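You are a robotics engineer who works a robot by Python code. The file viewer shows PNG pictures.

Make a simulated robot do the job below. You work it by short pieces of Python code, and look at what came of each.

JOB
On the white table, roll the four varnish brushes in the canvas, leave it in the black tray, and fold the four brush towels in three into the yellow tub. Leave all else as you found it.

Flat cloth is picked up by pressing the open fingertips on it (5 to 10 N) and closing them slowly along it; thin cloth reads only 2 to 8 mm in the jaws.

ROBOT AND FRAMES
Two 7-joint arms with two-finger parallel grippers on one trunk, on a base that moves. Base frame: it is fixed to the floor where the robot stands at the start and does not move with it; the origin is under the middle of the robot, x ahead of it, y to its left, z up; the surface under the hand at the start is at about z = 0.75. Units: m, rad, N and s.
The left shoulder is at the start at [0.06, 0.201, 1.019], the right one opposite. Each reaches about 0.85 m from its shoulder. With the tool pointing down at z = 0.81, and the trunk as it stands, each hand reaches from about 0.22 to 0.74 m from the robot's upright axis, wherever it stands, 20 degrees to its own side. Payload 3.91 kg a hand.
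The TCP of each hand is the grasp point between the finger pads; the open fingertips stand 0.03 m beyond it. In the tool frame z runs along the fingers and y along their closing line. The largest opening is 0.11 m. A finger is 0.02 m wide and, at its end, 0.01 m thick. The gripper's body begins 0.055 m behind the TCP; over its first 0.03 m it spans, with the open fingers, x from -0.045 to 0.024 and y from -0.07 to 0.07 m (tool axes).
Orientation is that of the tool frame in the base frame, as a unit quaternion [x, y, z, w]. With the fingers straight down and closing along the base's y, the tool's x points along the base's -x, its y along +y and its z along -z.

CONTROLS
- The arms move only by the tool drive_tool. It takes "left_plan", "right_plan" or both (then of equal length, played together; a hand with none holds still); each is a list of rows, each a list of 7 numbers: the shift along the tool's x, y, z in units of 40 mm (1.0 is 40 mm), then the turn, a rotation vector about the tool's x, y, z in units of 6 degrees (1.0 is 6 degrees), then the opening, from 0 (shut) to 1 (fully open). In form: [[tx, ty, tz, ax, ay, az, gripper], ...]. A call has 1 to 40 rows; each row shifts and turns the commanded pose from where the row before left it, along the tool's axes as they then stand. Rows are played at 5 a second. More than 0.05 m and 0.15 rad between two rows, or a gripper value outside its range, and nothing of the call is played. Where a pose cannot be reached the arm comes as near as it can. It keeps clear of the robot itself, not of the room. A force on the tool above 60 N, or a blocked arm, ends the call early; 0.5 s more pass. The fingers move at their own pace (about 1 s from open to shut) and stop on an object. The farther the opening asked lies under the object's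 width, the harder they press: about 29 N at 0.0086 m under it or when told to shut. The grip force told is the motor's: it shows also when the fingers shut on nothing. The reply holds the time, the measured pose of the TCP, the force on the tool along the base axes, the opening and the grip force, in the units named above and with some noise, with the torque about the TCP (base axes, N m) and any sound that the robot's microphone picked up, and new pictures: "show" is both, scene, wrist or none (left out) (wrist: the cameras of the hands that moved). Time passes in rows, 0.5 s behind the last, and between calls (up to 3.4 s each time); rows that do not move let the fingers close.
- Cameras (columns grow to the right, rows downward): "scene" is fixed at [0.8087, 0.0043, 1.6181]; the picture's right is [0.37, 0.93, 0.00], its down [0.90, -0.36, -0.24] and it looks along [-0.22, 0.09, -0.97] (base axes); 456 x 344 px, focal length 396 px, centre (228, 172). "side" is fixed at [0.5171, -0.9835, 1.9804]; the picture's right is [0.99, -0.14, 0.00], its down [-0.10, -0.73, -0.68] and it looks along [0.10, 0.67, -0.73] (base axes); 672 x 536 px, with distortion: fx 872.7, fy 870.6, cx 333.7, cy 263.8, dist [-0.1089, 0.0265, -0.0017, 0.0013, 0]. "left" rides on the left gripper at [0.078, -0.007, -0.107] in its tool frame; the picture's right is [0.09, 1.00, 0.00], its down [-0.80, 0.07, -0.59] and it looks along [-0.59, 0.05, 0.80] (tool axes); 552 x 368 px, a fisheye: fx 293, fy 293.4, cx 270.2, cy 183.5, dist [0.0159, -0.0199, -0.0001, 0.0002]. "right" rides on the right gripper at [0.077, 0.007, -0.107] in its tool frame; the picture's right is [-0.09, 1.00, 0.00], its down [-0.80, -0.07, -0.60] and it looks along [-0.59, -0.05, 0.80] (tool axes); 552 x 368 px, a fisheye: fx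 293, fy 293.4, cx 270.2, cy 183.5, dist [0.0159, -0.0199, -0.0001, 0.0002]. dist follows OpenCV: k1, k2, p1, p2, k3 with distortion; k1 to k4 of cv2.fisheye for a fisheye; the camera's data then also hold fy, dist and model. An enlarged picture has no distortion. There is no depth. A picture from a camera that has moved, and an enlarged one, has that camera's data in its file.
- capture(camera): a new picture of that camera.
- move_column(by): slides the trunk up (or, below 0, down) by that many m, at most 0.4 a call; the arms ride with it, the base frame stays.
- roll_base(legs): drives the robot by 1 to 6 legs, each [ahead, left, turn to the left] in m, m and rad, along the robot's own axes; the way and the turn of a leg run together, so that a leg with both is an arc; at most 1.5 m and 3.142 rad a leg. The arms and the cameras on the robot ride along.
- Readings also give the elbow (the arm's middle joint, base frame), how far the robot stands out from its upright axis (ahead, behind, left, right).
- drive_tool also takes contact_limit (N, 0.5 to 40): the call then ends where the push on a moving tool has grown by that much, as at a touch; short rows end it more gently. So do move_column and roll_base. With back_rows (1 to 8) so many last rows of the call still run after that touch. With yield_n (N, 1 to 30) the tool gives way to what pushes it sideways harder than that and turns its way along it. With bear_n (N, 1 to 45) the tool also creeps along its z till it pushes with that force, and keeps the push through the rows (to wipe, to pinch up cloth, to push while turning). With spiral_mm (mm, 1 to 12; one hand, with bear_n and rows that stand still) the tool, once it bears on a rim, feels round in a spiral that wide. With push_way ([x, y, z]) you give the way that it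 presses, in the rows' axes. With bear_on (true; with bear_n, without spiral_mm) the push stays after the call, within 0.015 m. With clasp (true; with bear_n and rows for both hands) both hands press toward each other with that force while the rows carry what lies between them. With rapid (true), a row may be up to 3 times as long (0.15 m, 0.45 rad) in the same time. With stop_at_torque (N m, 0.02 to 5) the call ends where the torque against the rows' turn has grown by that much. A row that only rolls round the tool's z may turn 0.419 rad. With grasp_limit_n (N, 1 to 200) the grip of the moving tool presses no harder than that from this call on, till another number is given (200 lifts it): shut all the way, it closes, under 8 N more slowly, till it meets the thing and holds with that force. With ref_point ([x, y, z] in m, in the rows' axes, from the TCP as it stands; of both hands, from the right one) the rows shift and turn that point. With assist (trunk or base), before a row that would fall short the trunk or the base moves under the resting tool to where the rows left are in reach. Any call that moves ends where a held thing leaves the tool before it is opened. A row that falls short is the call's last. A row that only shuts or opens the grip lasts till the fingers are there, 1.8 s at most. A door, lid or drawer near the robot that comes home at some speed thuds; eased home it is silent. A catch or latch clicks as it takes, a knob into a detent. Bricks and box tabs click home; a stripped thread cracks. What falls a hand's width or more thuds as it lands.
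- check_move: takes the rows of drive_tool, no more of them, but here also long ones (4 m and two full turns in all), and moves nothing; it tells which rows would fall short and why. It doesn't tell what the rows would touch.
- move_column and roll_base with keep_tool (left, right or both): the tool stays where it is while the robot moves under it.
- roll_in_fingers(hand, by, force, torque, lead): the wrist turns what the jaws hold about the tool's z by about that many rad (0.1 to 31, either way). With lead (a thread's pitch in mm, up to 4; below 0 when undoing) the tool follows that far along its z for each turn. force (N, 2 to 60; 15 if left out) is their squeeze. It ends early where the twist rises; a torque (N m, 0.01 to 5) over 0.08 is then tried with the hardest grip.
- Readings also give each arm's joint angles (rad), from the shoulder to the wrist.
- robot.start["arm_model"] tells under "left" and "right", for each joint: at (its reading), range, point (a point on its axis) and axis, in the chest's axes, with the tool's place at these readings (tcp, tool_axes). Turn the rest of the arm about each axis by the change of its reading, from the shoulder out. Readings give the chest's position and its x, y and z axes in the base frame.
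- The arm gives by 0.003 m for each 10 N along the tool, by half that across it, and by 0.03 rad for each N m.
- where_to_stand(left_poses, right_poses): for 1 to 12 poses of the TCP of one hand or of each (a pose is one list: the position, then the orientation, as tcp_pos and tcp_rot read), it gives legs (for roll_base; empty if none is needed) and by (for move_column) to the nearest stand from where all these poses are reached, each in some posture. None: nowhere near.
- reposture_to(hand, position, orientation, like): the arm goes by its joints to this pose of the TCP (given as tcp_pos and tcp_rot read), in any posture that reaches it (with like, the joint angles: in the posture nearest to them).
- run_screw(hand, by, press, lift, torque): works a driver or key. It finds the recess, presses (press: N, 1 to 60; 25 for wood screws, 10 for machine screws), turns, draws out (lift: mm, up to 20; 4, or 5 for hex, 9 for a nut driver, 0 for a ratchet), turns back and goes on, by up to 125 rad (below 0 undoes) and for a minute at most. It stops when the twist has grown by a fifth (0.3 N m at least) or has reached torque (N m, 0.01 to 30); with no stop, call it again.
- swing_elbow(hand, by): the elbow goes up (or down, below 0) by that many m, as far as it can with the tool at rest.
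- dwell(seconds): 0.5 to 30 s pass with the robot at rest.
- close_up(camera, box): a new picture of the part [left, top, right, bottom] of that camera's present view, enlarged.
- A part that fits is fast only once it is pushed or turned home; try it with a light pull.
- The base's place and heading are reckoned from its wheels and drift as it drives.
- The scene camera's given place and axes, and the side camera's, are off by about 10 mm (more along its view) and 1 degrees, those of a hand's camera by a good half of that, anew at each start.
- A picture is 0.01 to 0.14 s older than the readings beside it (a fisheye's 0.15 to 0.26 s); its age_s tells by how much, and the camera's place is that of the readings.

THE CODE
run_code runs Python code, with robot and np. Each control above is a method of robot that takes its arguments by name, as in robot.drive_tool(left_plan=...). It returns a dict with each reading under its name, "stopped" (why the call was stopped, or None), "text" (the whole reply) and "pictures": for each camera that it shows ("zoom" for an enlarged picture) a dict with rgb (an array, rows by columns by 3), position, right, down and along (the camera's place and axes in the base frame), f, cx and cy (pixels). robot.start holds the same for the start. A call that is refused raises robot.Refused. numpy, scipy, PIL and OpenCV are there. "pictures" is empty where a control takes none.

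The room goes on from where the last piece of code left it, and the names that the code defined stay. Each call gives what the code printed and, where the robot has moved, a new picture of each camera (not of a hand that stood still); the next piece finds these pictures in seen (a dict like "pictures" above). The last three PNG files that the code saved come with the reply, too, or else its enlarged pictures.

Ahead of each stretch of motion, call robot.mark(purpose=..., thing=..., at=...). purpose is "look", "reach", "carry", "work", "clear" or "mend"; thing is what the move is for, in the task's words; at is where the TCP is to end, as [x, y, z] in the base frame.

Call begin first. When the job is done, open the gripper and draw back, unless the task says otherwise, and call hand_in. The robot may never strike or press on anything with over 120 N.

Request:
begin()

```text
The code runs in /workdir/runs/start0.
time_s: 0.0
left_tcp_pos: [0.4332, 0.2127, 0.9679]
left_tcp_rot: [0.0, 1.0, -0.001, 0.0]
left_contact_force: [0.0, 0.0, 0.0]
left_ft_torque: [0.0, 0.0, 0.0]
left_finger_gap: 0.11
left_finger_force: 0.1
left_joint angles: [-0.113, 0.337, 0.0, 1.808, -0.398, 1.072, 0.319]
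left_elbow: [0.1711, 0.299, 1.323]
right_tcp_pos: [0.3603, -0.1113, 0.9421]
right_tcp_rot: [0.0, 1.0, 0.0, -0.001]
right_contact_force: [0.0, 0.0, 0.0]
right_ft_torque: [0.0, 0.0, 0.0]
right_finger_gap: 0.11
right_finger_force: 0.0
right_joint angles: [-0.276, 0.342, 0.154, 2.053, -0.459, 0.953, 0.733]
right_elbow: [0.1691, -0.281, 1.328]
trunk travel left (down, up): [-0.463, 0.127]
robot x, y, heading: [0.0007, -0.0006, -0.002]
stands out: [0.48, 0.29, 0.37, 0.35]
chest position: [0.0016, 0.0002, 1.0185]
chest axes: [[1.0, 0.0, -0.0016], [0.0, 1.0, -0.0002], [0.0016, 0.0002, 1.0]]
at 0 s; pictures: scene, right, left, side
```

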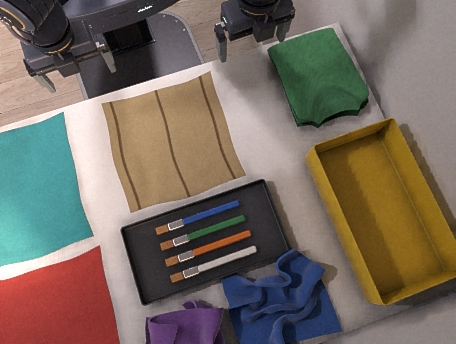

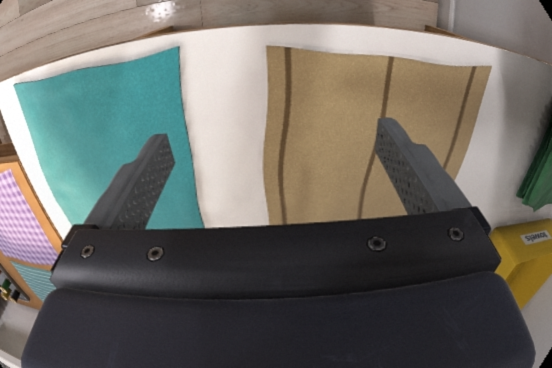

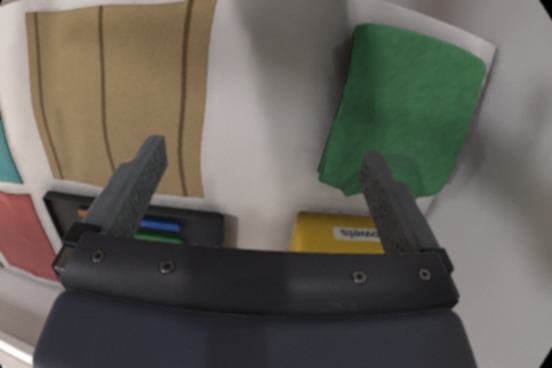

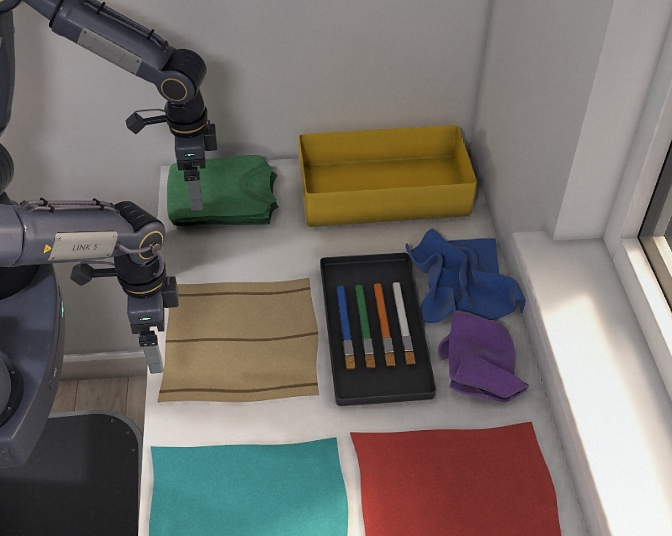

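```python
import os
from PIL import Image
print(robot.start.keys())
print(robot.start['arm_model'])
for k,v in robot.start['pictures'].items():
    print(k,{a:(b if a!='rgb' else b.shape) for a,b in v.items()})
def save(p,name,scale=1):
    im=Image.fromarray(p['rgb'] if isinstance(p,dict) else p)
    if scale!=1: im=im.resize((int(im.width*scale),int(im.height*scale)),Image.LANCZOS)
    im.save(name)
save(robot.start['pictures']['scene'],'scene.png',2.5)
save(robot.start['pictures']['side'],'side.png',2)
save(robot.start['pictures']['right'],'right.png',2)
```

```text
dict_keys(['stopped', 'text', 'time_s', 'left_tcp_pos', 'left_tcp_rot', 'left_contact_force', 'left_ft_torque', 'left_finger_gap', 'left_finger_force', 'left_joint angles', 'left_elbow', 'right_tcp_pos', 'right_tcp_rot', 'right_contact_force', 'right_ft_torque', 'right_finger_gap', 'right_finger_force', 'right_joint angles', 'right_elbow', 'trunk travel left (down, up)', 'robot x, y, heading', 'stands out', 'chest position', 'chest axes', 'pictures', 'arm_model'])
{'left': {'at': [-0.1138, 0.3372, 0.0007, 1.80764, -0.39811, 1.07163, 0.31922], 'range': [[-2.25147, 2.25147], [-1.46608, 2.05949], [-2.56563, 2.56563], [0.03491, 2.6529], [-2.86234, 2.86234], [-2.00713, 2.00713], [-3.00197, 3.00197]], 'point': [[0.0586, 0.146, -0.1508], [0.0584, 0.2012, 0.0004], [0.0916, 0.2304, 0.0916], [0.169, 0.2986, 0.3045], [0.2524, 0.271, 0.257], [0.4295, 0.2124, 0.1561], [0.4297, 0.2123, 0.0861]], 'axis': [[-0.0015, 0.3427, 0.9395], [0.1141, 0.9334, -0.3403], [-0.3273, -0.2881, -0.8999], [0.1147, 0.9332, -0.3405], [-0.835, 0.2763, 0.4759], [0.3144, 0.9493, 0.0005], [-0.0033, 0.0005, 1.0]], 'slides': [False, False, False, False, False, False, False], 'tcp': [0.4302, 0.2123, -0.0489], 'tool_axes': [[-1.0, 0.0007, -0.0033],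 [0.0007, 1.0, -0.0005], [0.0033, -0.0005, -1.0]]}, 'right': {'at': [-0.27611, 0.34278, 0.15411, 2.05181, -0.45885, 0.95365, 0.73234], 'range': [[-2.25147, 2.25147], [-1.46608, 2.05949], [-2.56563, 2.56563], [0.03491, 2.6529], [-2.86234, 2.86234], [-2.00713, 2.00713], [-3.00197, 3.00197]], 'point': [[0.0586, -0.1464, -0.1509], [0.0584, -0.2016, 0.0003], [0.091, -0.2256, 0.0932], [0.1672, -0.2817, 0.3101], [0.2279, -0.2273, 0.2524], [0.3569, -0.1117, 0.1299], [0.357, -0.1117, 0.0599]], 'axis': [[0.0015, 0.3431, -0.9393], [-0.2731, 0.9037, 0.3297], [0.322, -0.2371, 0.9166], [-0.4091, 0.8383, 0.3605], [0.608, 0.545, -0.5774], [-0.6681, 0.744, -0.0013], [0.0021, 0.0002, -1.0]], 'slides': [False, False, False, False, False, False, False], 'tcp': [0.3573, -0.1117, -0.0751], 'tool_axes': [[-1.0, 0.0006, -0.0021], [0.0006, 1.0, 0.0002], [0.0021, 0.0002, -1.0]]}}
scene {'position': array([0.8087, 0.0043, 1.6181]), 'right': array([0.3724, 0.9281, 0.    ]), 'down': array([ 0.9016, -0.3618, -0.237 ]), 'along': array([-0.2199,  0.0883, -0.9715]), 'f': 396.1, 'cx': 228.0, 'cy': 172.0, 'age_s': 0.103, 'rgb': (344, 456, 3)}
right {'position': array([ 0.2839, -0.1037,  1.0488]), 'right': array([8.770e-02, 9.962e-01, 3.000e-04]), 'down': array([ 0.8012, -0.0707,  0.5943]), 'along': array([ 0.592 , -0.0518, -0.8043]), 'f': 293.0, 'cx': 270.2, 'cy': 183.5, 'fy': 293.4, 'dist': array([ 0.0159, -0.0199, -0.0001,  0.0002]), 'model': 'fisheye', 'age_s': 0.193, 'rgb': (368, 552, 3)}
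left {'position': array([0.3564, 0.2056, 1.0744]), 'right': array([-8.850e-02,  9.961e-01, -2.000e-04]), 'down': array([0.8005, 0.0713, 0.5951]), 'along': array([ 0.5928,  0.0525, -0.8037]), 'f': 293.0, 'cx': 270.2, 'cy': 183.5, 'fy': 293.4, 'dist': array([ 0.0159, -0.0199, -0.0001,  0.0002]), 'model': 'fisheye', 'age_s': 0.236, 'rgb': (368, 552, 3)}
side {'position': array([ 0.5171, -0.9835,  1.9804]), 'right': array([ 0.9902, -0.1395,  0.    ]), 'down': array([-0.1022, -0.7252, -0.6809]), 'along': array([ 0.095 ,  0.6742, -0.7324]), 'f': 872.7, 'cx': 333.7, 'cy': 263.8, 'fy': 870.6, 'dist': array([-0.1089,  0.0265, -0.0017,  0.0013,  0.    ]), 'model': 'radial', 'age_s': 0.056, 'rgb': (536, 672, 3)}
at 0 s; pictures: scene.png, side.png, right.png
```

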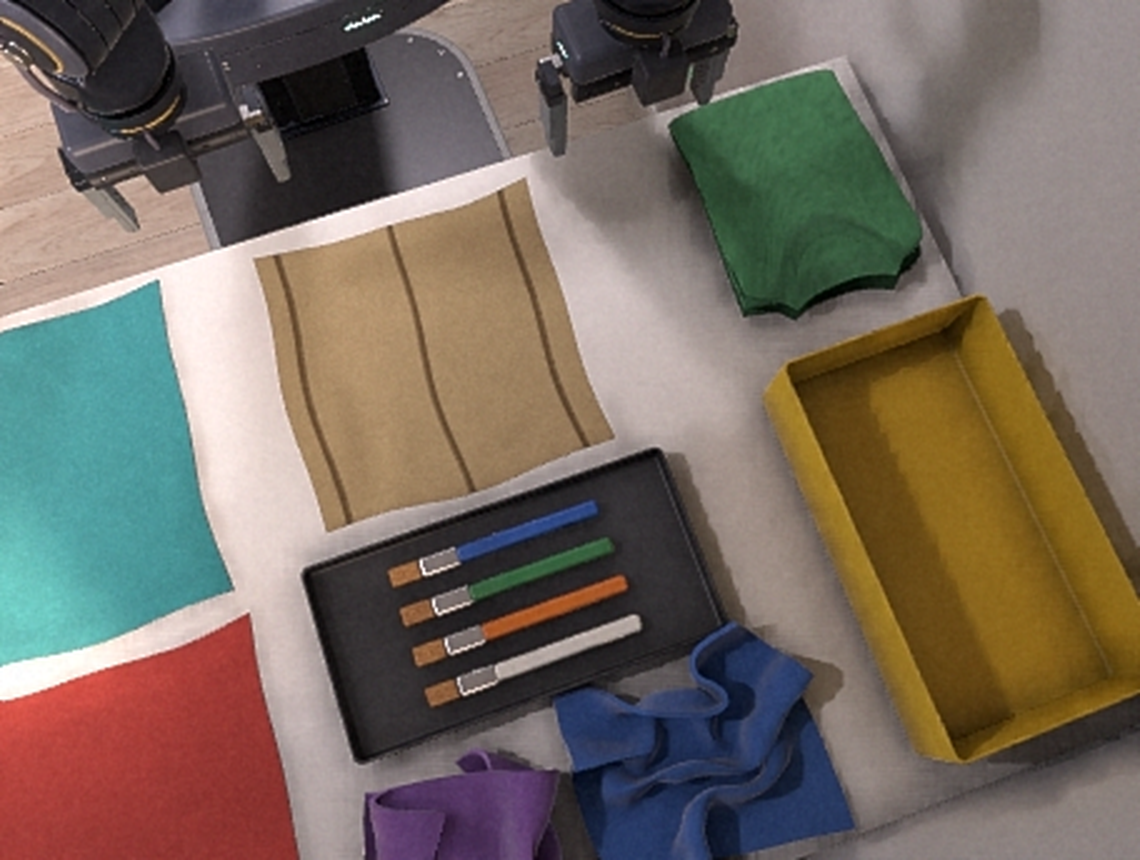

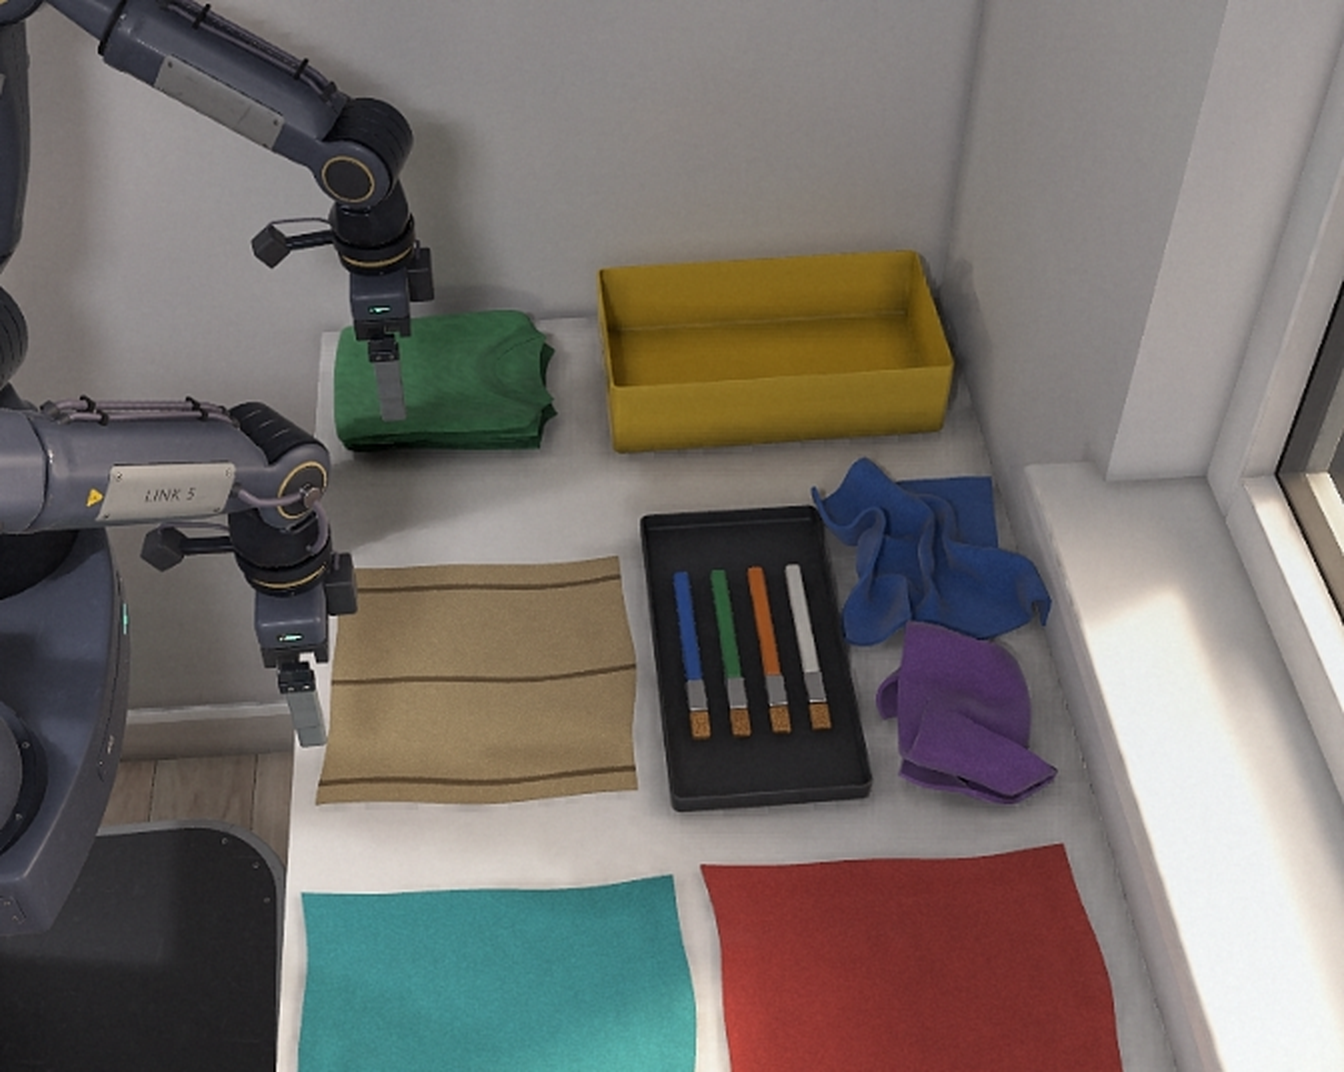

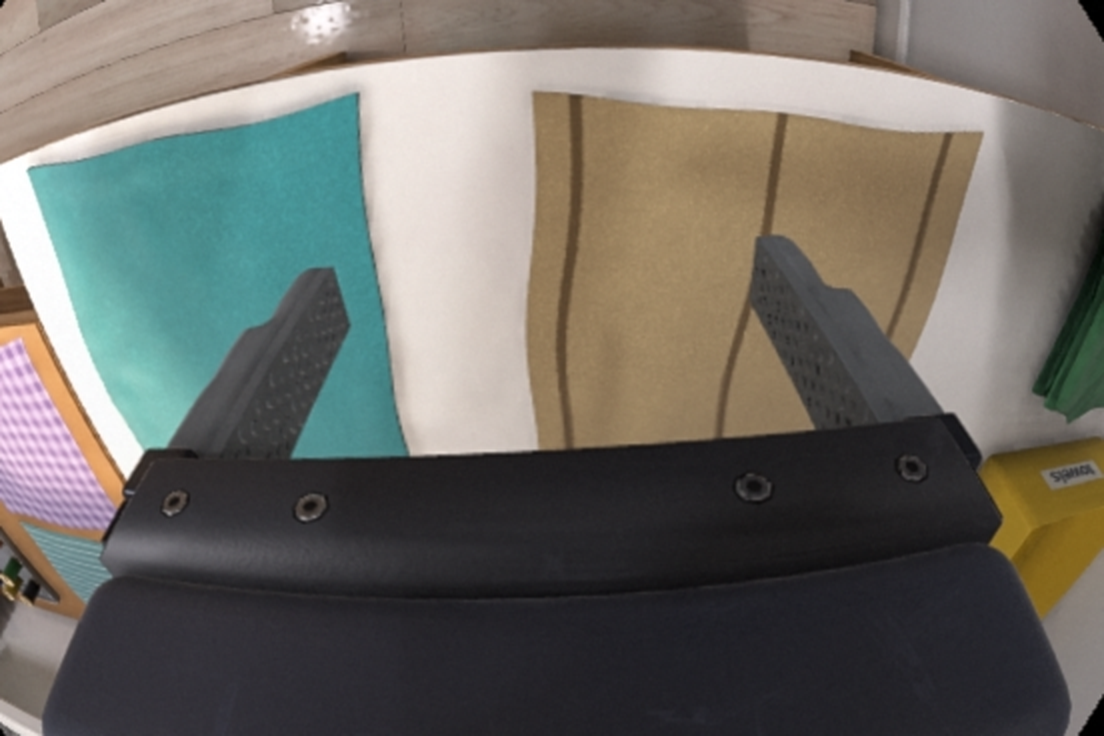

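```python
import cv2
from PIL import ImageDraw
from scipy.spatial.transform import Rotation as Rot
def proj(p,P):
    P=np.asarray(P,float); d=P-p['position']
    X=d@p['right'];Y=d@p['down'];Z=d@p['along']
    fx=p['f'];fy=p.get('fy',fx);m=p.get('model')
    if m=='fisheye':
        r=np.hypot(X,Y);th=np.arctan2(r,Z);k=p['dist']
        td=th*(1+k[0]*th**2+k[1]*th**4+k[2]*th**6+k[3]*th**8)
        s=td/np.maximum(r,1e-9);x=X*s;y=Y*s
        bad=th>1.35
    else:
        x=X/Z;y=Y/Z;bad=Z<=0
        if m=='radial':
            k1,k2,p1,p2,k3=p['dist'];r2=x*x+y*y;c=1+k1*r2+k2*r2**2+k3*r2**3
            x,y=x*c+2*p1*x*y+p2*(r2+2*x*x),y*c+p1*(r2+2*y*y)+2*p2*x*y
    u=fx*x+p['cx'];v=fy*y+p['cy']
    return np.stack([np.where(bad,-1e3,u),np.where(bad,-1e3,v)],-1)
def ray(p,u,v):
    fx=p['f'];fy=p.get('fy',fx);m=p.get('model')
    x=(u-p['cx'])/fx;y=(v-p['cy'])/fy
    if m=='fisheye':
        td=np.hypot(x,y);th=td;k=p['dist']
        for i in range(20): th=td/(1+k[0]*th**2+k[1]*th**4+k[2]*th**6+k[3]*th**8)
        s=np.sin(th)/max(td,1e-9); d=np.array([x*s,y*s,np.cos(th)])
    else:
        if m=='radial':
            K=np.array([[fx,0,p['cx']],[0,fy,p['cy']],[0,0,1.]])
            x,y=cv2.undistortPoints(np.array([[[u,v]]],float),K,np.array(p['dist'],float))[0,0]
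        d=np.array([x,y,1.])
    d=d[0]*p['right']+d[1]*p['down']+d[2]*p['along'];return d/np.linalg.norm(d)
def onz(p,u,v,z=0.75):
    d=ray(p,u,v);return p['position']+d*(z-p['position'][2])/d[2]
def tri(*obs):
    A=np.zeros((3,3));b=np.zeros(3)
    for p,u,v in obs:
        d=ray(p,u,v);M=np.eye(3)-np.outer(d,d);A+=M;b+=M@p['position']
    X=np.linalg.solve(A,b)
    return X,[round(float(np.linalg.norm(proj(p,X)-[u,v])),1) for p,u,v in obs]
def ortho(p,xr=(0.2,1.05),yr=(-0.65,0.65),z=0.75,res=0.001,grid=0.05,name=None):
    # picture up = +x, picture left = +y (robot's view)
    xs=np.arange(xr[1],xr[0],-res);ys=np.arange(yr[1],yr[0],-res)
    Y,X=np.meshgrid(ys,xs);P=np.stack([X,Y,np.full_like(X,z)],-1)
    uv=proj(p,P).astype(np.float32)
    im=cv2.remap(p['rgb'],uv[...,0],uv[...,1],cv2.INTER_CUBIC)
    im=Image.fromarray(im);d=ImageDraw.Draw(im,'RGBA')
    if grid:
        for x in np.arange(np.ceil(xr[0]/grid-1e-6)*grid,xr[1],grid):
            r=(xr[1]-x)/res;d.line([(0,r),(im.width,r)],fill=(255,255,255,70));d.text((2,r-10),'%.2f'%x,fill=(255,255,0,255))
        for y in np.arange(np.ceil(yr[0]/grid-1e-6)*grid,yr[1],grid):
            c=(yr[1]-y)/res;d.line([(c,0),(c,im.height)],fill=(255,255,255,70));d.text((c+2,2),'%.2f'%y,fill=(255,255,0,255))
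    if name: im.save(name)
    return im
S0=robot.start['pictures']
ortho(S0['scene'],name='o1.png');ortho(S0['side'],name='o2.png');ortho(S0['right'],yr=(-0.8,0.5),name='o3.png')
```

```text
at 0 s; pictures: o1.png, o2.png, o3.png
```

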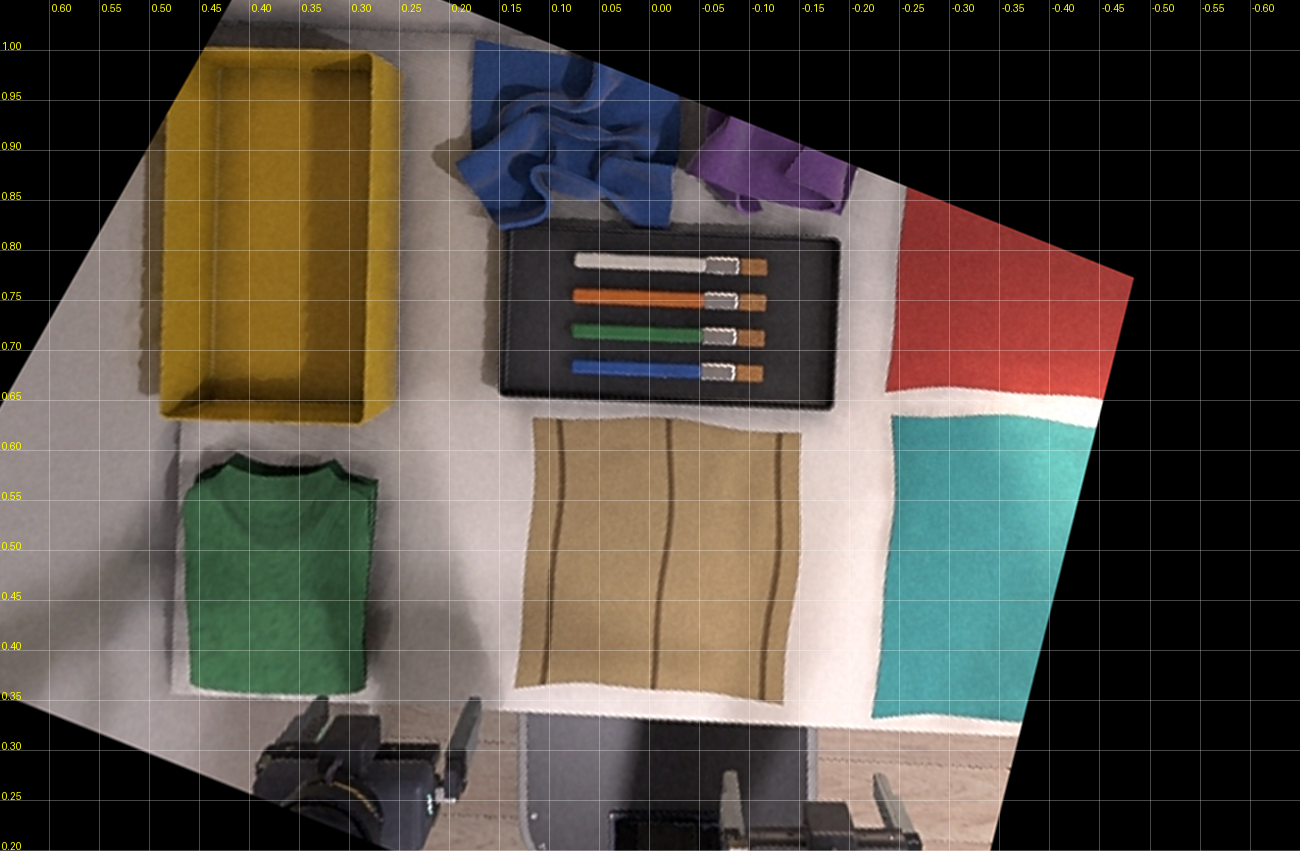

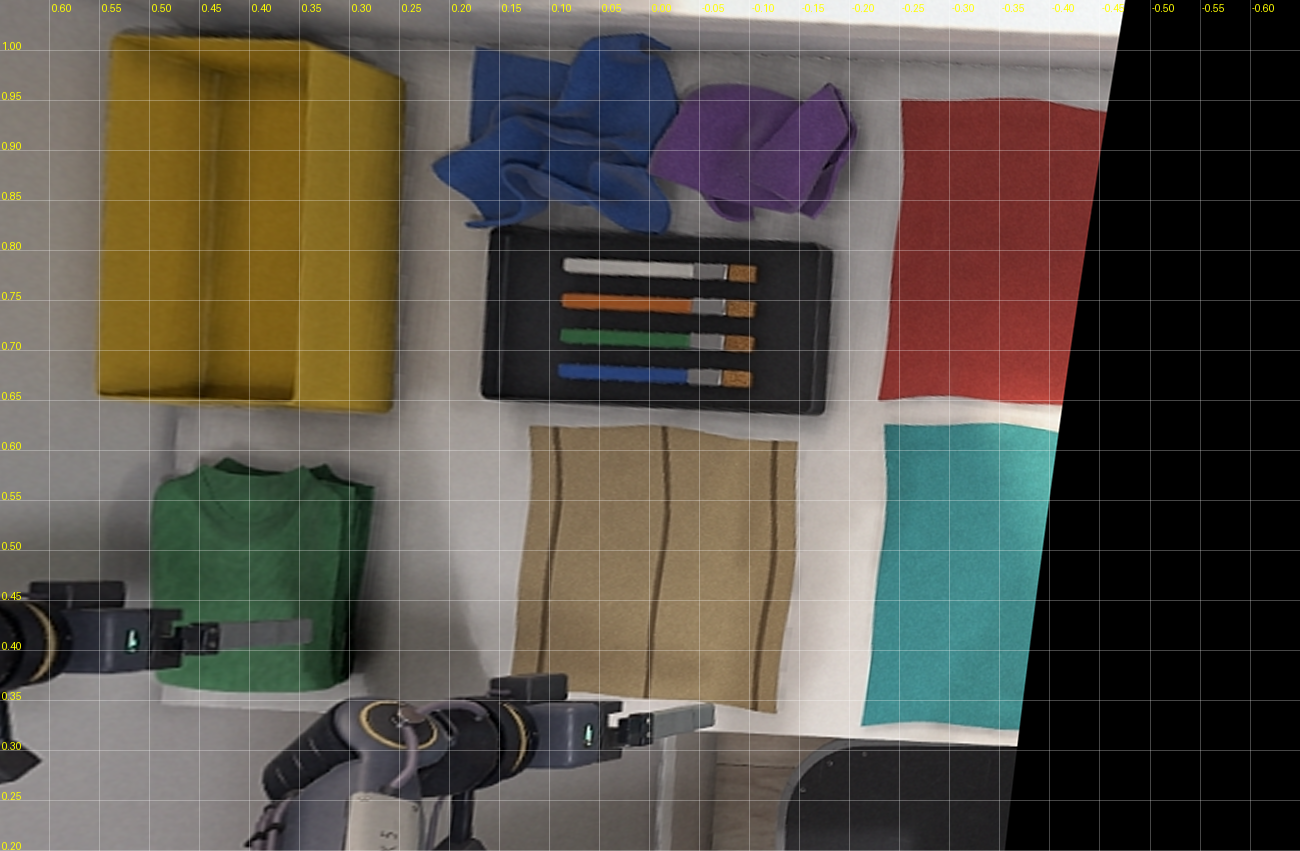

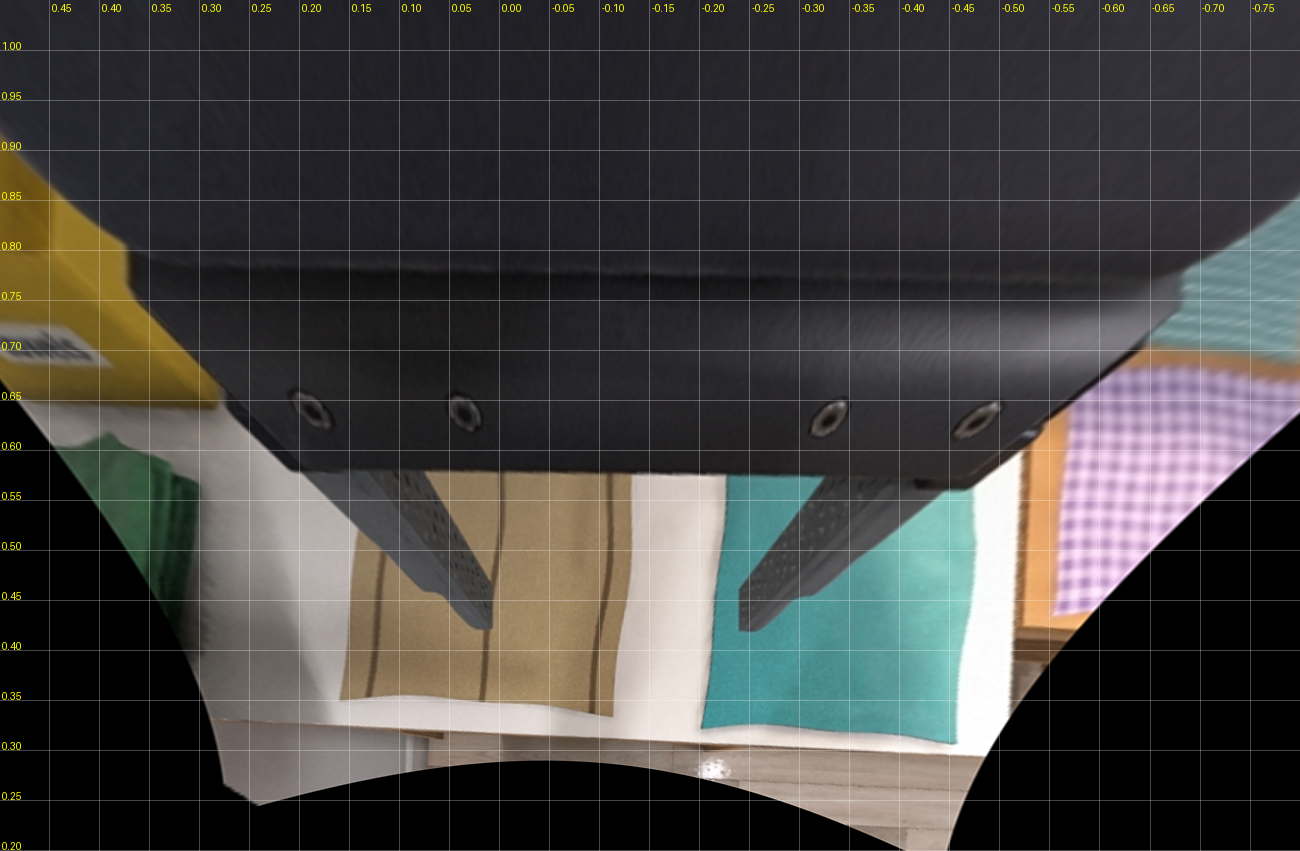

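```python
import time
a=robot.close_up(camera='side',box=[390,210,550,420]);print(a['text'][:500]);save(a['pictures']['zoom'],'z1.png')
print({k:(v if k!='rgb' else v.shape) for k,v in a['pictures']['zoom'].items()})
b=robot.close_up(camera='scene',box=[130,230,350,344]);save(b['pictures']['zoom'],'z2.png')
c=robot.close_up(camera='side',box=[310,240,450,410]);save(c['pictures']['zoom'],'z3.png')
```

```text
2.53 times; it has an f, cx and cy of its own
{'position': array([ 0.5171, -0.9835,  1.9804]), 'right': array([ 0.9902, -0.1395,  0.    ]), 'down': array([-0.1022, -0.7252, -0.6809]), 'along': array([ 0.095 ,  0.6742, -0.7324]), 'f': 2208.2, 'cx': -11.6, 'cy': 136.9, 'age_s': 0.056, 'rgb': (538, 672, 3)}
at 0 s; pictures: z1.png, z2.png, z3.png
```

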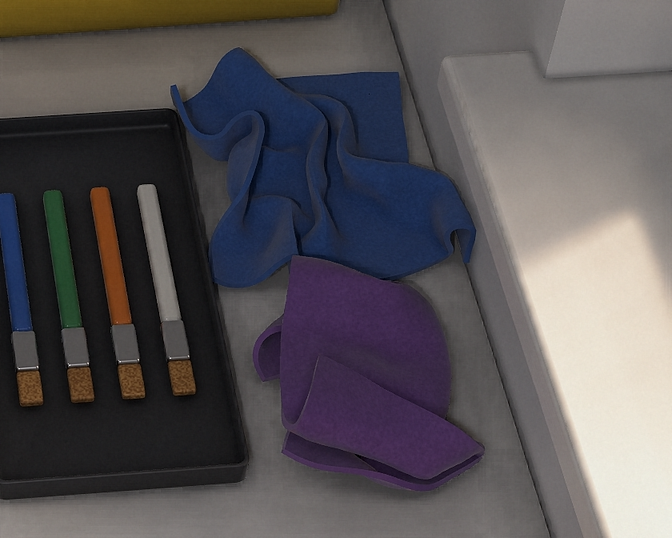

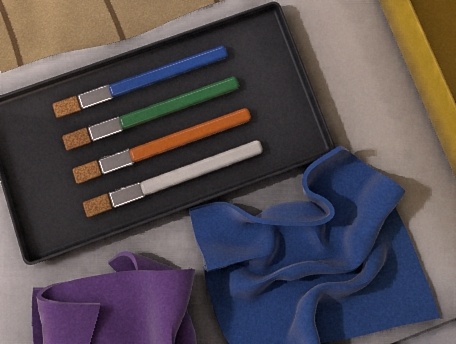

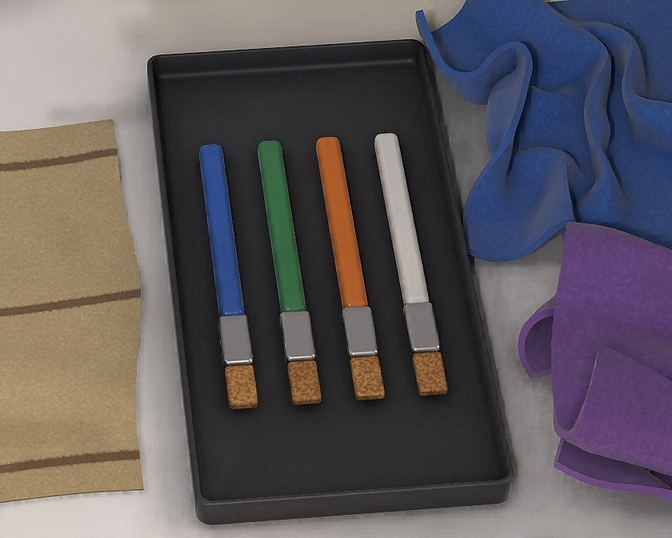

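```python
sc,sd=S0['scene'],S0['side']
print('LED',tri((sc,145,8.5),(sd,62.5,308.5)))
print('tub near-right top',tri((sc,787/2.5,365/2.5),(sd,614/2,385/2)))
print('tub near-left top',tri((sc,983/2.5,297/2.5),(sd,599/2,270/2)))
print('tub far-right top',tri((sc,955/2.5,760/2.5),(sd,950/2,365/2)))
print('tray near-right top',tri((sc,304/2.5,572/2.5),(sd,672/2,797/2)))
print('tray near-left top',tri((sc,660/2.5,450/2.5),(sd,641/2,516/2)))
print('canvas far-right',tri((sc,328/2.5,531/2.5),(sd,637/2,789/2)))
print('canvas far-left',tri((sc,614/2.5,437/2.5),(sd,617/2,556/2)))
print('canvas near-right',tri((sc,254/2.5,258/2.5),(sd,316/2,803/2)))
D=[0,1,0,0]
for P in ([0.79,-0.0,0.78],[0.86,0.1,0.78],[0.92,0.35,0.8],[0.95,-0.3,0.78],[0.99,0.17,0.78]):
    for h in ('left','right'):
        try:
            r=robot.where_to_stand(**{h+'_poses':[P+D]});print(P,h,r['text'][:300])
        except Exception as e: print(e)
```

```text
LED (array([0.18435878, 0.04647928, 0.8121958 ]), [2.5, 3.2])
tub near-right top (array([0.64363895, 0.2645622 , 0.83392106]), [1.6, 1.7])
tub near-left top (array([0.64976485, 0.44506711, 0.83174959]), [1.8, 1.9])
tub far-right top (array([0.97458741, 0.25010469, 0.83366867]), [1.4, 1.2])
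tray near-right top (array([ 0.64130204, -0.17391861,  0.76779567]), [3.0, 3.9])
tray near-left top (array([0.65678065, 0.15083774, 0.76507085]), [2.5, 2.9])
canvas far-right (array([ 0.6130825 , -0.14772935,  0.74780943]), [2.0, 2.6])
canvas far-left (array([0.62829329, 0.11955641, 0.74707238]), [1.9, 2.3])
canvas near-right (array([ 0.3424691 , -0.12926841,  0.75163885]), [2.0, 2.8])
[0.79, -0.0, 0.78] left legs: [[0.225, -0.075, 0.0]]
by: 0.0
[0.79, -0.0, 0.78] right legs: [[0.225, 0.0, 0.0], [0.0, 0.0, 0.262]]
by: 0.0
[0.86, 0.1, 0.78] left legs: [[0.225, -0.075, 0.0], [0.0, 0.0, -0.262]]
by: 0.0
[0.86, 0.1, 0.78] right legs: [[0.225, 0.075, 0.0], [0.0, 0.0, 0.524]]
by: 0.0
[0.92, 0.35, 0.8] left legs: [[0.225, 0.15, 0.0], [0.0, 0.0, -1.047]]
by: 0.1
[0.92, 0.35, 0.8] right legs: [[0.225, 0.15, 0.0], [0.0, 0.0, 1.047]]
by: 0.1
[0.95, -0.3, 0.78] left legs: [[0.225, -0.15, 0.0], [0.0, 0.0, -1.047]]
by: 0.0
[0.95, -0.3, 0.78] right legs: [[0.225, -0.15, 0.0], [0.0, 0.0, 1.047]]
by: 0.0
[0.99, 0.17, 0.78] left legs: [[0.225, 0.0, 0.0], [0.0, 0.0, -1.047]]
by: 0.0
[0.99, 0.17, 0.78] right legs: [[0.225, 0.075, 0.0], [0.0, 0.0, 1.047]]
by: 0.0
at 0 s; pictures: scene, side
```

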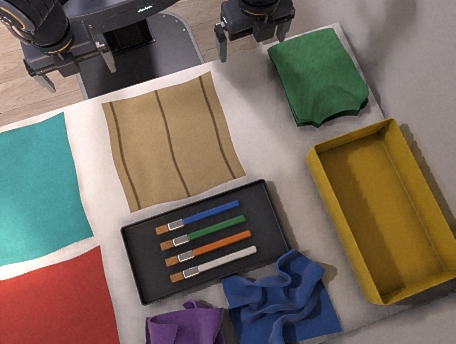

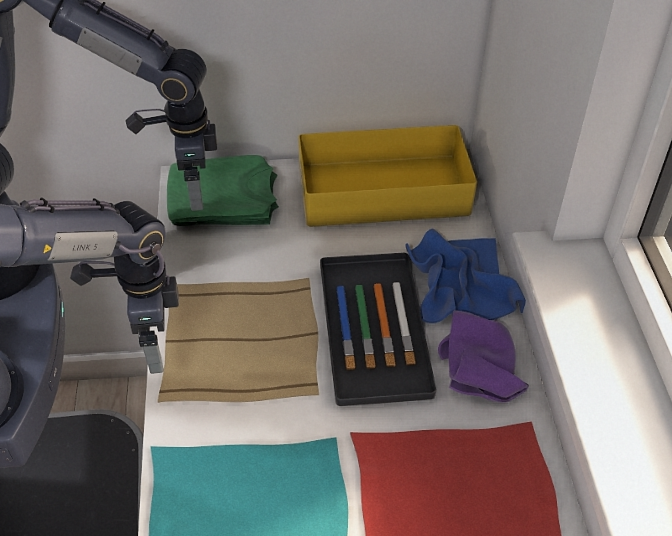

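```python
a=robot.close_up(camera='side',box=[0,230,200,536]);za=a['pictures']['zoom'];save(za,'z1.png',1.5)
b=robot.close_up(camera='scene',box=[0,0,240,130]);zb=b['pictures']['zoom'];save(zb,'z2.png',2.5)
save(S0['left'],'z3.png',2)
```

```text
at 0 s; pictures: z1.png, z2.png, z3.png
```

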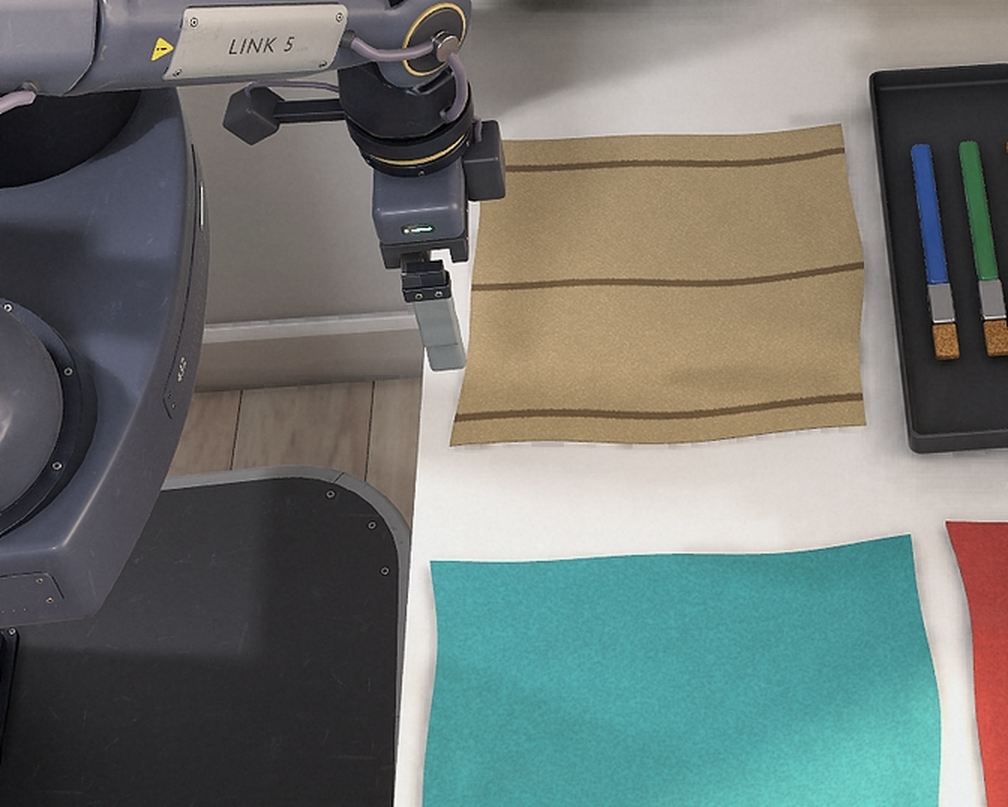

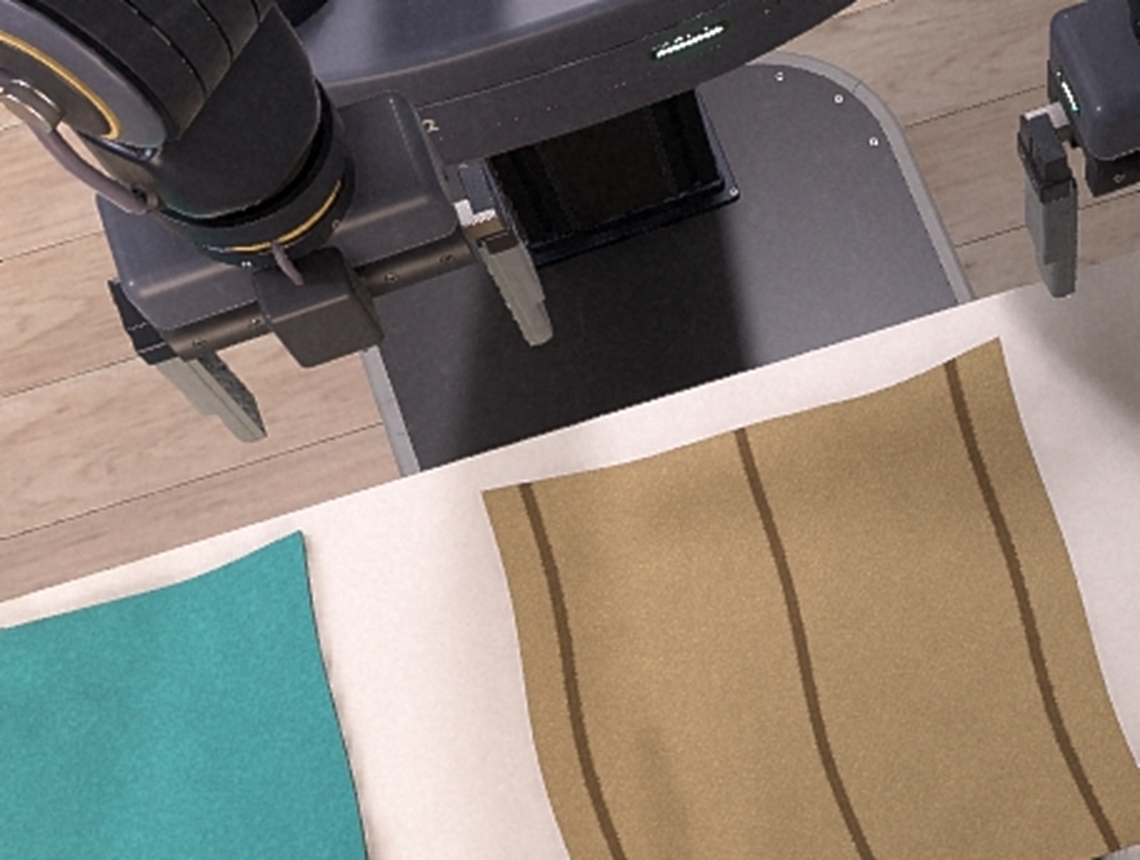

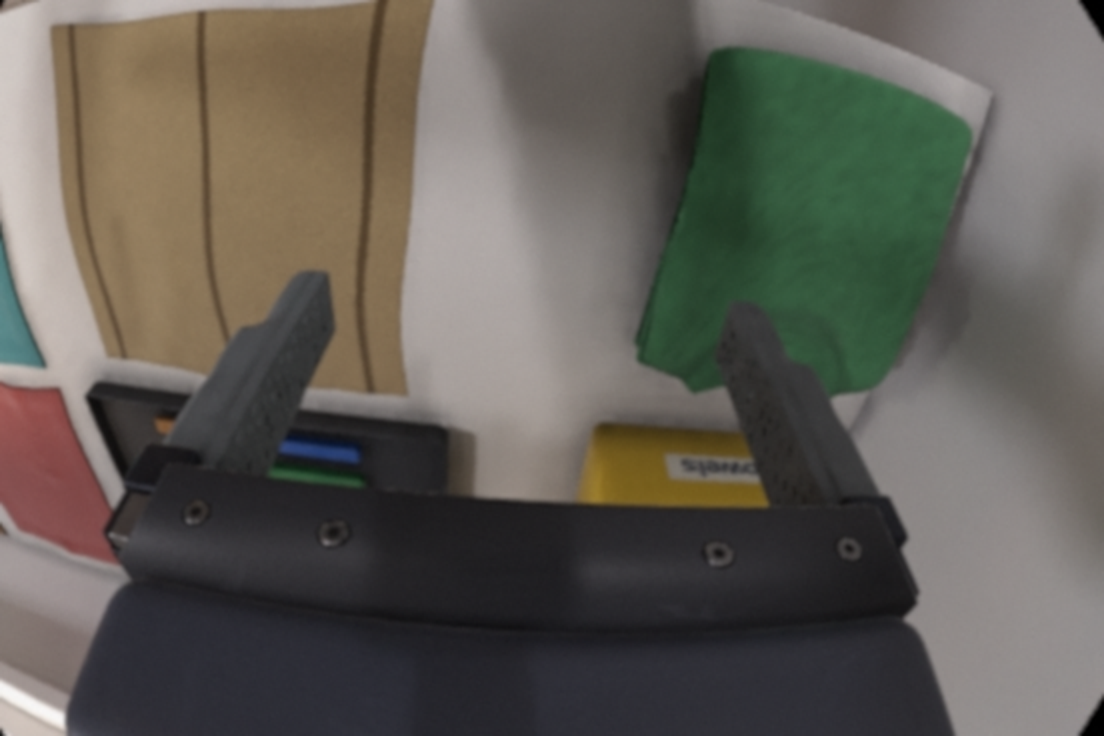

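```python
from scipy.spatial.transform import Slerp
d=ray(zb,640/2.5,103/2.5);print('chest lower edge',zb['position']+d*(0.18-zb['position'][0])/d[0])
d=ray(zb,620/2.5,25/2.5);print('chest upper edge',zb['position']+d*(0.184-zb['position'][0])/d[0])
ST=dict(robot.start)
LOG=[]
def upd(r):
    for k,v in r.items():
        if k not in('pictures',): ST[k]=v
    LOG.append({k:v for k,v in r.items() if k!='pictures'})
    return r
R0=Rot.from_quat([0,1,0,0])
def ori(yaw=0,lean=0,toward=0):
    # yaw about base z from the start orientation (deg); lean: wrist leans by that many deg toward the base direction 'toward' (deg, 0=+x, 90=+y)
    t=np.radians(toward);ax=np.array([-np.sin(t),np.cos(t),0])
    return Rot.from_rotvec(ax*np.radians(lean))*Rot.from_euler('z',yaw,degrees=True)*R0
def cur(h): return np.array(ST[h+'_tcp_pos'],float),Rot.from_quat(ST[h+'_tcp_rot'])
GRIP={'left':1.0,'right':1.0}   # last commanded opening (0..1)
TIP=np.array([0,0,0.03])
def tip2tcp(p,R): return np.asarray(p,float)-R.apply(TIP)
def rows_from(p0,R0_,poses):
    rows=[];p,R=p0,R0_
    for q,Q,g in poses:
        t=R.inv().apply(q-p)/0.04;w=np.degrees((R.inv()*Q).as_rotvec())/6
        rows.append([float(x) for x in (*t,*w,min(1,max(0,g)))]);p,R=q,Q
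    return rows
def dense(h,wps,blend=0.04,n=40,start=None):
    p,R=start if start else cur(h)
    P=[p];Q=[R];G=[GRIP[h]]
    for w in wps:
        P.append(np.asarray(w[0],float) if w[0] is not None else P[-1]);Q.append(w[1] if len(w)>1 and w[1] is not None else Q[-1]);G.append(w[2]/0.11 if len(w)>2 and w[2] is not None else G[-1])
    P=np.array(P);K=len(P)-1;u=np.linspace(0,K,K*n+1)
    X=np.stack([np.interp(u,np.arange(K+1),P[:,i]) for i in range(3)],1)
    for k in range(1,K):
        la=np.linalg.norm(P[k]-P[k-1]);lb=np.linalg.norm(P[k+1]-P[k])
        if la<1e-4 or lb<1e-4: continue
        b=blend[k-1] if hasattr(blend,'__len__') else blend
        fa=min(0.5,b/la);fb=min(0.5,b/lb)
        if fa<=0: continue
        A=P[k]+(P[k-1]-P[k])*fa;B=P[k]+(P[k+1]-P[k])*fb
        m=(u>=k-fa)&(u<=k+fb);s=np.where(u[m]<k,0.5*(u[m]-(k-fa))/fa,0.5+0.5*(u[m]-k)/fb)[:,None]
        X[m]=(1-s)**2*A+2*s*(1-s)*P[k]+s**2*B
    RR=Slerp(np.arange(K+1),Rot.concatenate(Q))(u)
    return X,RR,np.interp(u,np.arange(K+1),G)
def plan(left=None,right=None,v=0.2,w=0.6,blend=0.04,hold=0,starts=None,gv=0.12):
    H={h:x for h,x in(('left',left),('right',right)) if x}
    D={h:dense(h,x,blend,start=(starts or {}).get(h)) for h,x in H.items()}
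    M=max(len(d[0]) for d in D.values())
    for h,(X,RR,G) in list(D.items()):
        if len(X)!=M:
            a=np.linspace(0,1,len(X));b=np.linspace(0,1,M)
            D[h]=(np.stack([np.interp(b,a,X[:,i]) for i in range(3)],1),Slerp(a,RR)(b),np.interp(b,a,G))
    dt=np.zeros(M-1)+1e-6
    K=max(len(x) for x in H.values())
    vv=np.repeat(np.asarray(v,float),(M-1)//K) if hasattr(v,'__len__') else v
    for X,RR,G in D.values():
        dt=np.maximum(dt,np.linalg.norm(np.diff(X,axis=0),axis=1)/vv)
        dt=np.maximum(dt,(RR[:-1].inv()*RR[1:]).magnitude()/w)
        dt=np.maximum(dt,np.abs(np.diff(G))*0.11/gv)
    T=np.r_[0,np.cumsum(dt)];n=max(1,int(np.ceil(T[-1]/0.2+0.9)))
    sp=np.ones(n)
    if n>=3: sp[0]=0.6;sp[-1]=0.5
    ts=np.cumsum(sp)/sp.sum()*T[-1];idx=np.clip(np.interp(ts,T,np.arange(M)),0,M-1)
    out={}
    for h,(X,RR,G) in D.items():
        a=np.arange(M);pp=np.stack([np.interp(idx,a,X[:,i]) for i in range(3)],1);qq=Slerp(a,RR)(idx);gg=np.interp(idx,a,G)
        poses=[(pp[i],qq[i],gg[i]) for i in range(n)];poses+= [poses[-1]]*hold
        p,R=(starts or {}).get(h) or cur(h)
        out[h+'_plan']=rows_from(p,R,poses)
    return out
def brief(r):
    s='t=%.1f stopped=%s'%(r['time_s'],r['stopped'])
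    for h in('left','right'):
        if h+'_tcp_pos' in r:
            s+='\n %s p=%s F=%s gap=%.4f gf=%.1f j=%s'%(h,np.round(r[h+'_tcp_pos'],4).tolist(),np.round(r[h+'_contact_force'],1).tolist(),r[h+'_finger_gap'],r[h+'_finger_force'],np.round(r[h+'_joint angles'],2).tolist())
    known=('time_s','left_','right_','trunk travel','robot x','stands out','chest ')
    extra=[l for l in r['text'].split('\n') if not l.startswith(known)]
    s+='\n base %s chest z %.3f'%(r.get('robot x, y, heading'),r['chest position'][2])
    if extra: s+='\n '+' | '.join(extra)
    print(s)
def drive(pl,quiet=False,**kw):
    n=len(next(iter(pl.values())));r=None
    for i in range(0,n,40):
        part={k:v[i:i+40] for k,v in pl.items()}
        r=upd(robot.drive_tool(**part,**kw))
        for k,v in part.items(): GRIP[k[:-5]]=v[-1][6]
        if r['stopped']: break
    if not quiet or r['stopped']: brief(r)
    return r
def go(left=None,right=None,v=0.2,w=0.6,blend=0.04,hold=0,gv=0.12,quiet=False,**kw):
    return drive(plan(left,right,v,w,blend,hold,gv=gv),quiet=quiet,**kw)
def check(left=None,right=None,stand=None):
    # waypoints as if the robot stood at stand=(x,y,heading deg,chest z)
    kw={}
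    bx,by,bh=ST['robot x, y, heading'];cz=ST['chest position'][2]
    for h,wps in(('left',left),('right',right)):
        if not wps: continue
        poses=[]
        for wp in wps:
            p,R=np.array(wp[0],float),wp[1]
            if stand is not None:
                Z=Rot.from_euler('z',bh-np.radians(stand[2]))
                p=Z.apply(p-[stand[0],stand[1],0])+[bx,by,cz-stand[3]];R=Z*R
            poses.append((p,R,(wp[2]/0.11 if len(wp)>2 and wp[2] is not None else 0.4)))
        kw[h+'_plan']=rows_from(*cur(h),poses)
    return robot.check_move(**kw)['text']
for cz in(1.02,1.07,1.12):
  for bx in(0.12,0.15):
    print(cz,bx,'brush',check(right=[([0.6,-0.05,0.9],ori(88)),([0.787,-0.02,0.85],ori(88)),([0.787,-0.02,0.785],ori(88)),([0.7,-0.02,0.85],ori(88)),([0.52,-0.02,0.79],ori(88)),([0.45,-0.02,0.79],ori(88))],stand=(bx,0,0,cz)))
```

```text
chest lower edge [0.18       0.0111359  0.76515149]
chest upper edge [0.184      0.01532671 0.83015662]
1.02 0.12 brush every row is in reach
1.02 0.15 brush every row is in reach
1.07 0.12 brush every row is in reach
1.07 0.15 brush every row is in reach
1.12 0.12 brush every row is in reach
1.12 0.15 brush every row is in reach
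at 0 s; pictures: scene, side
```

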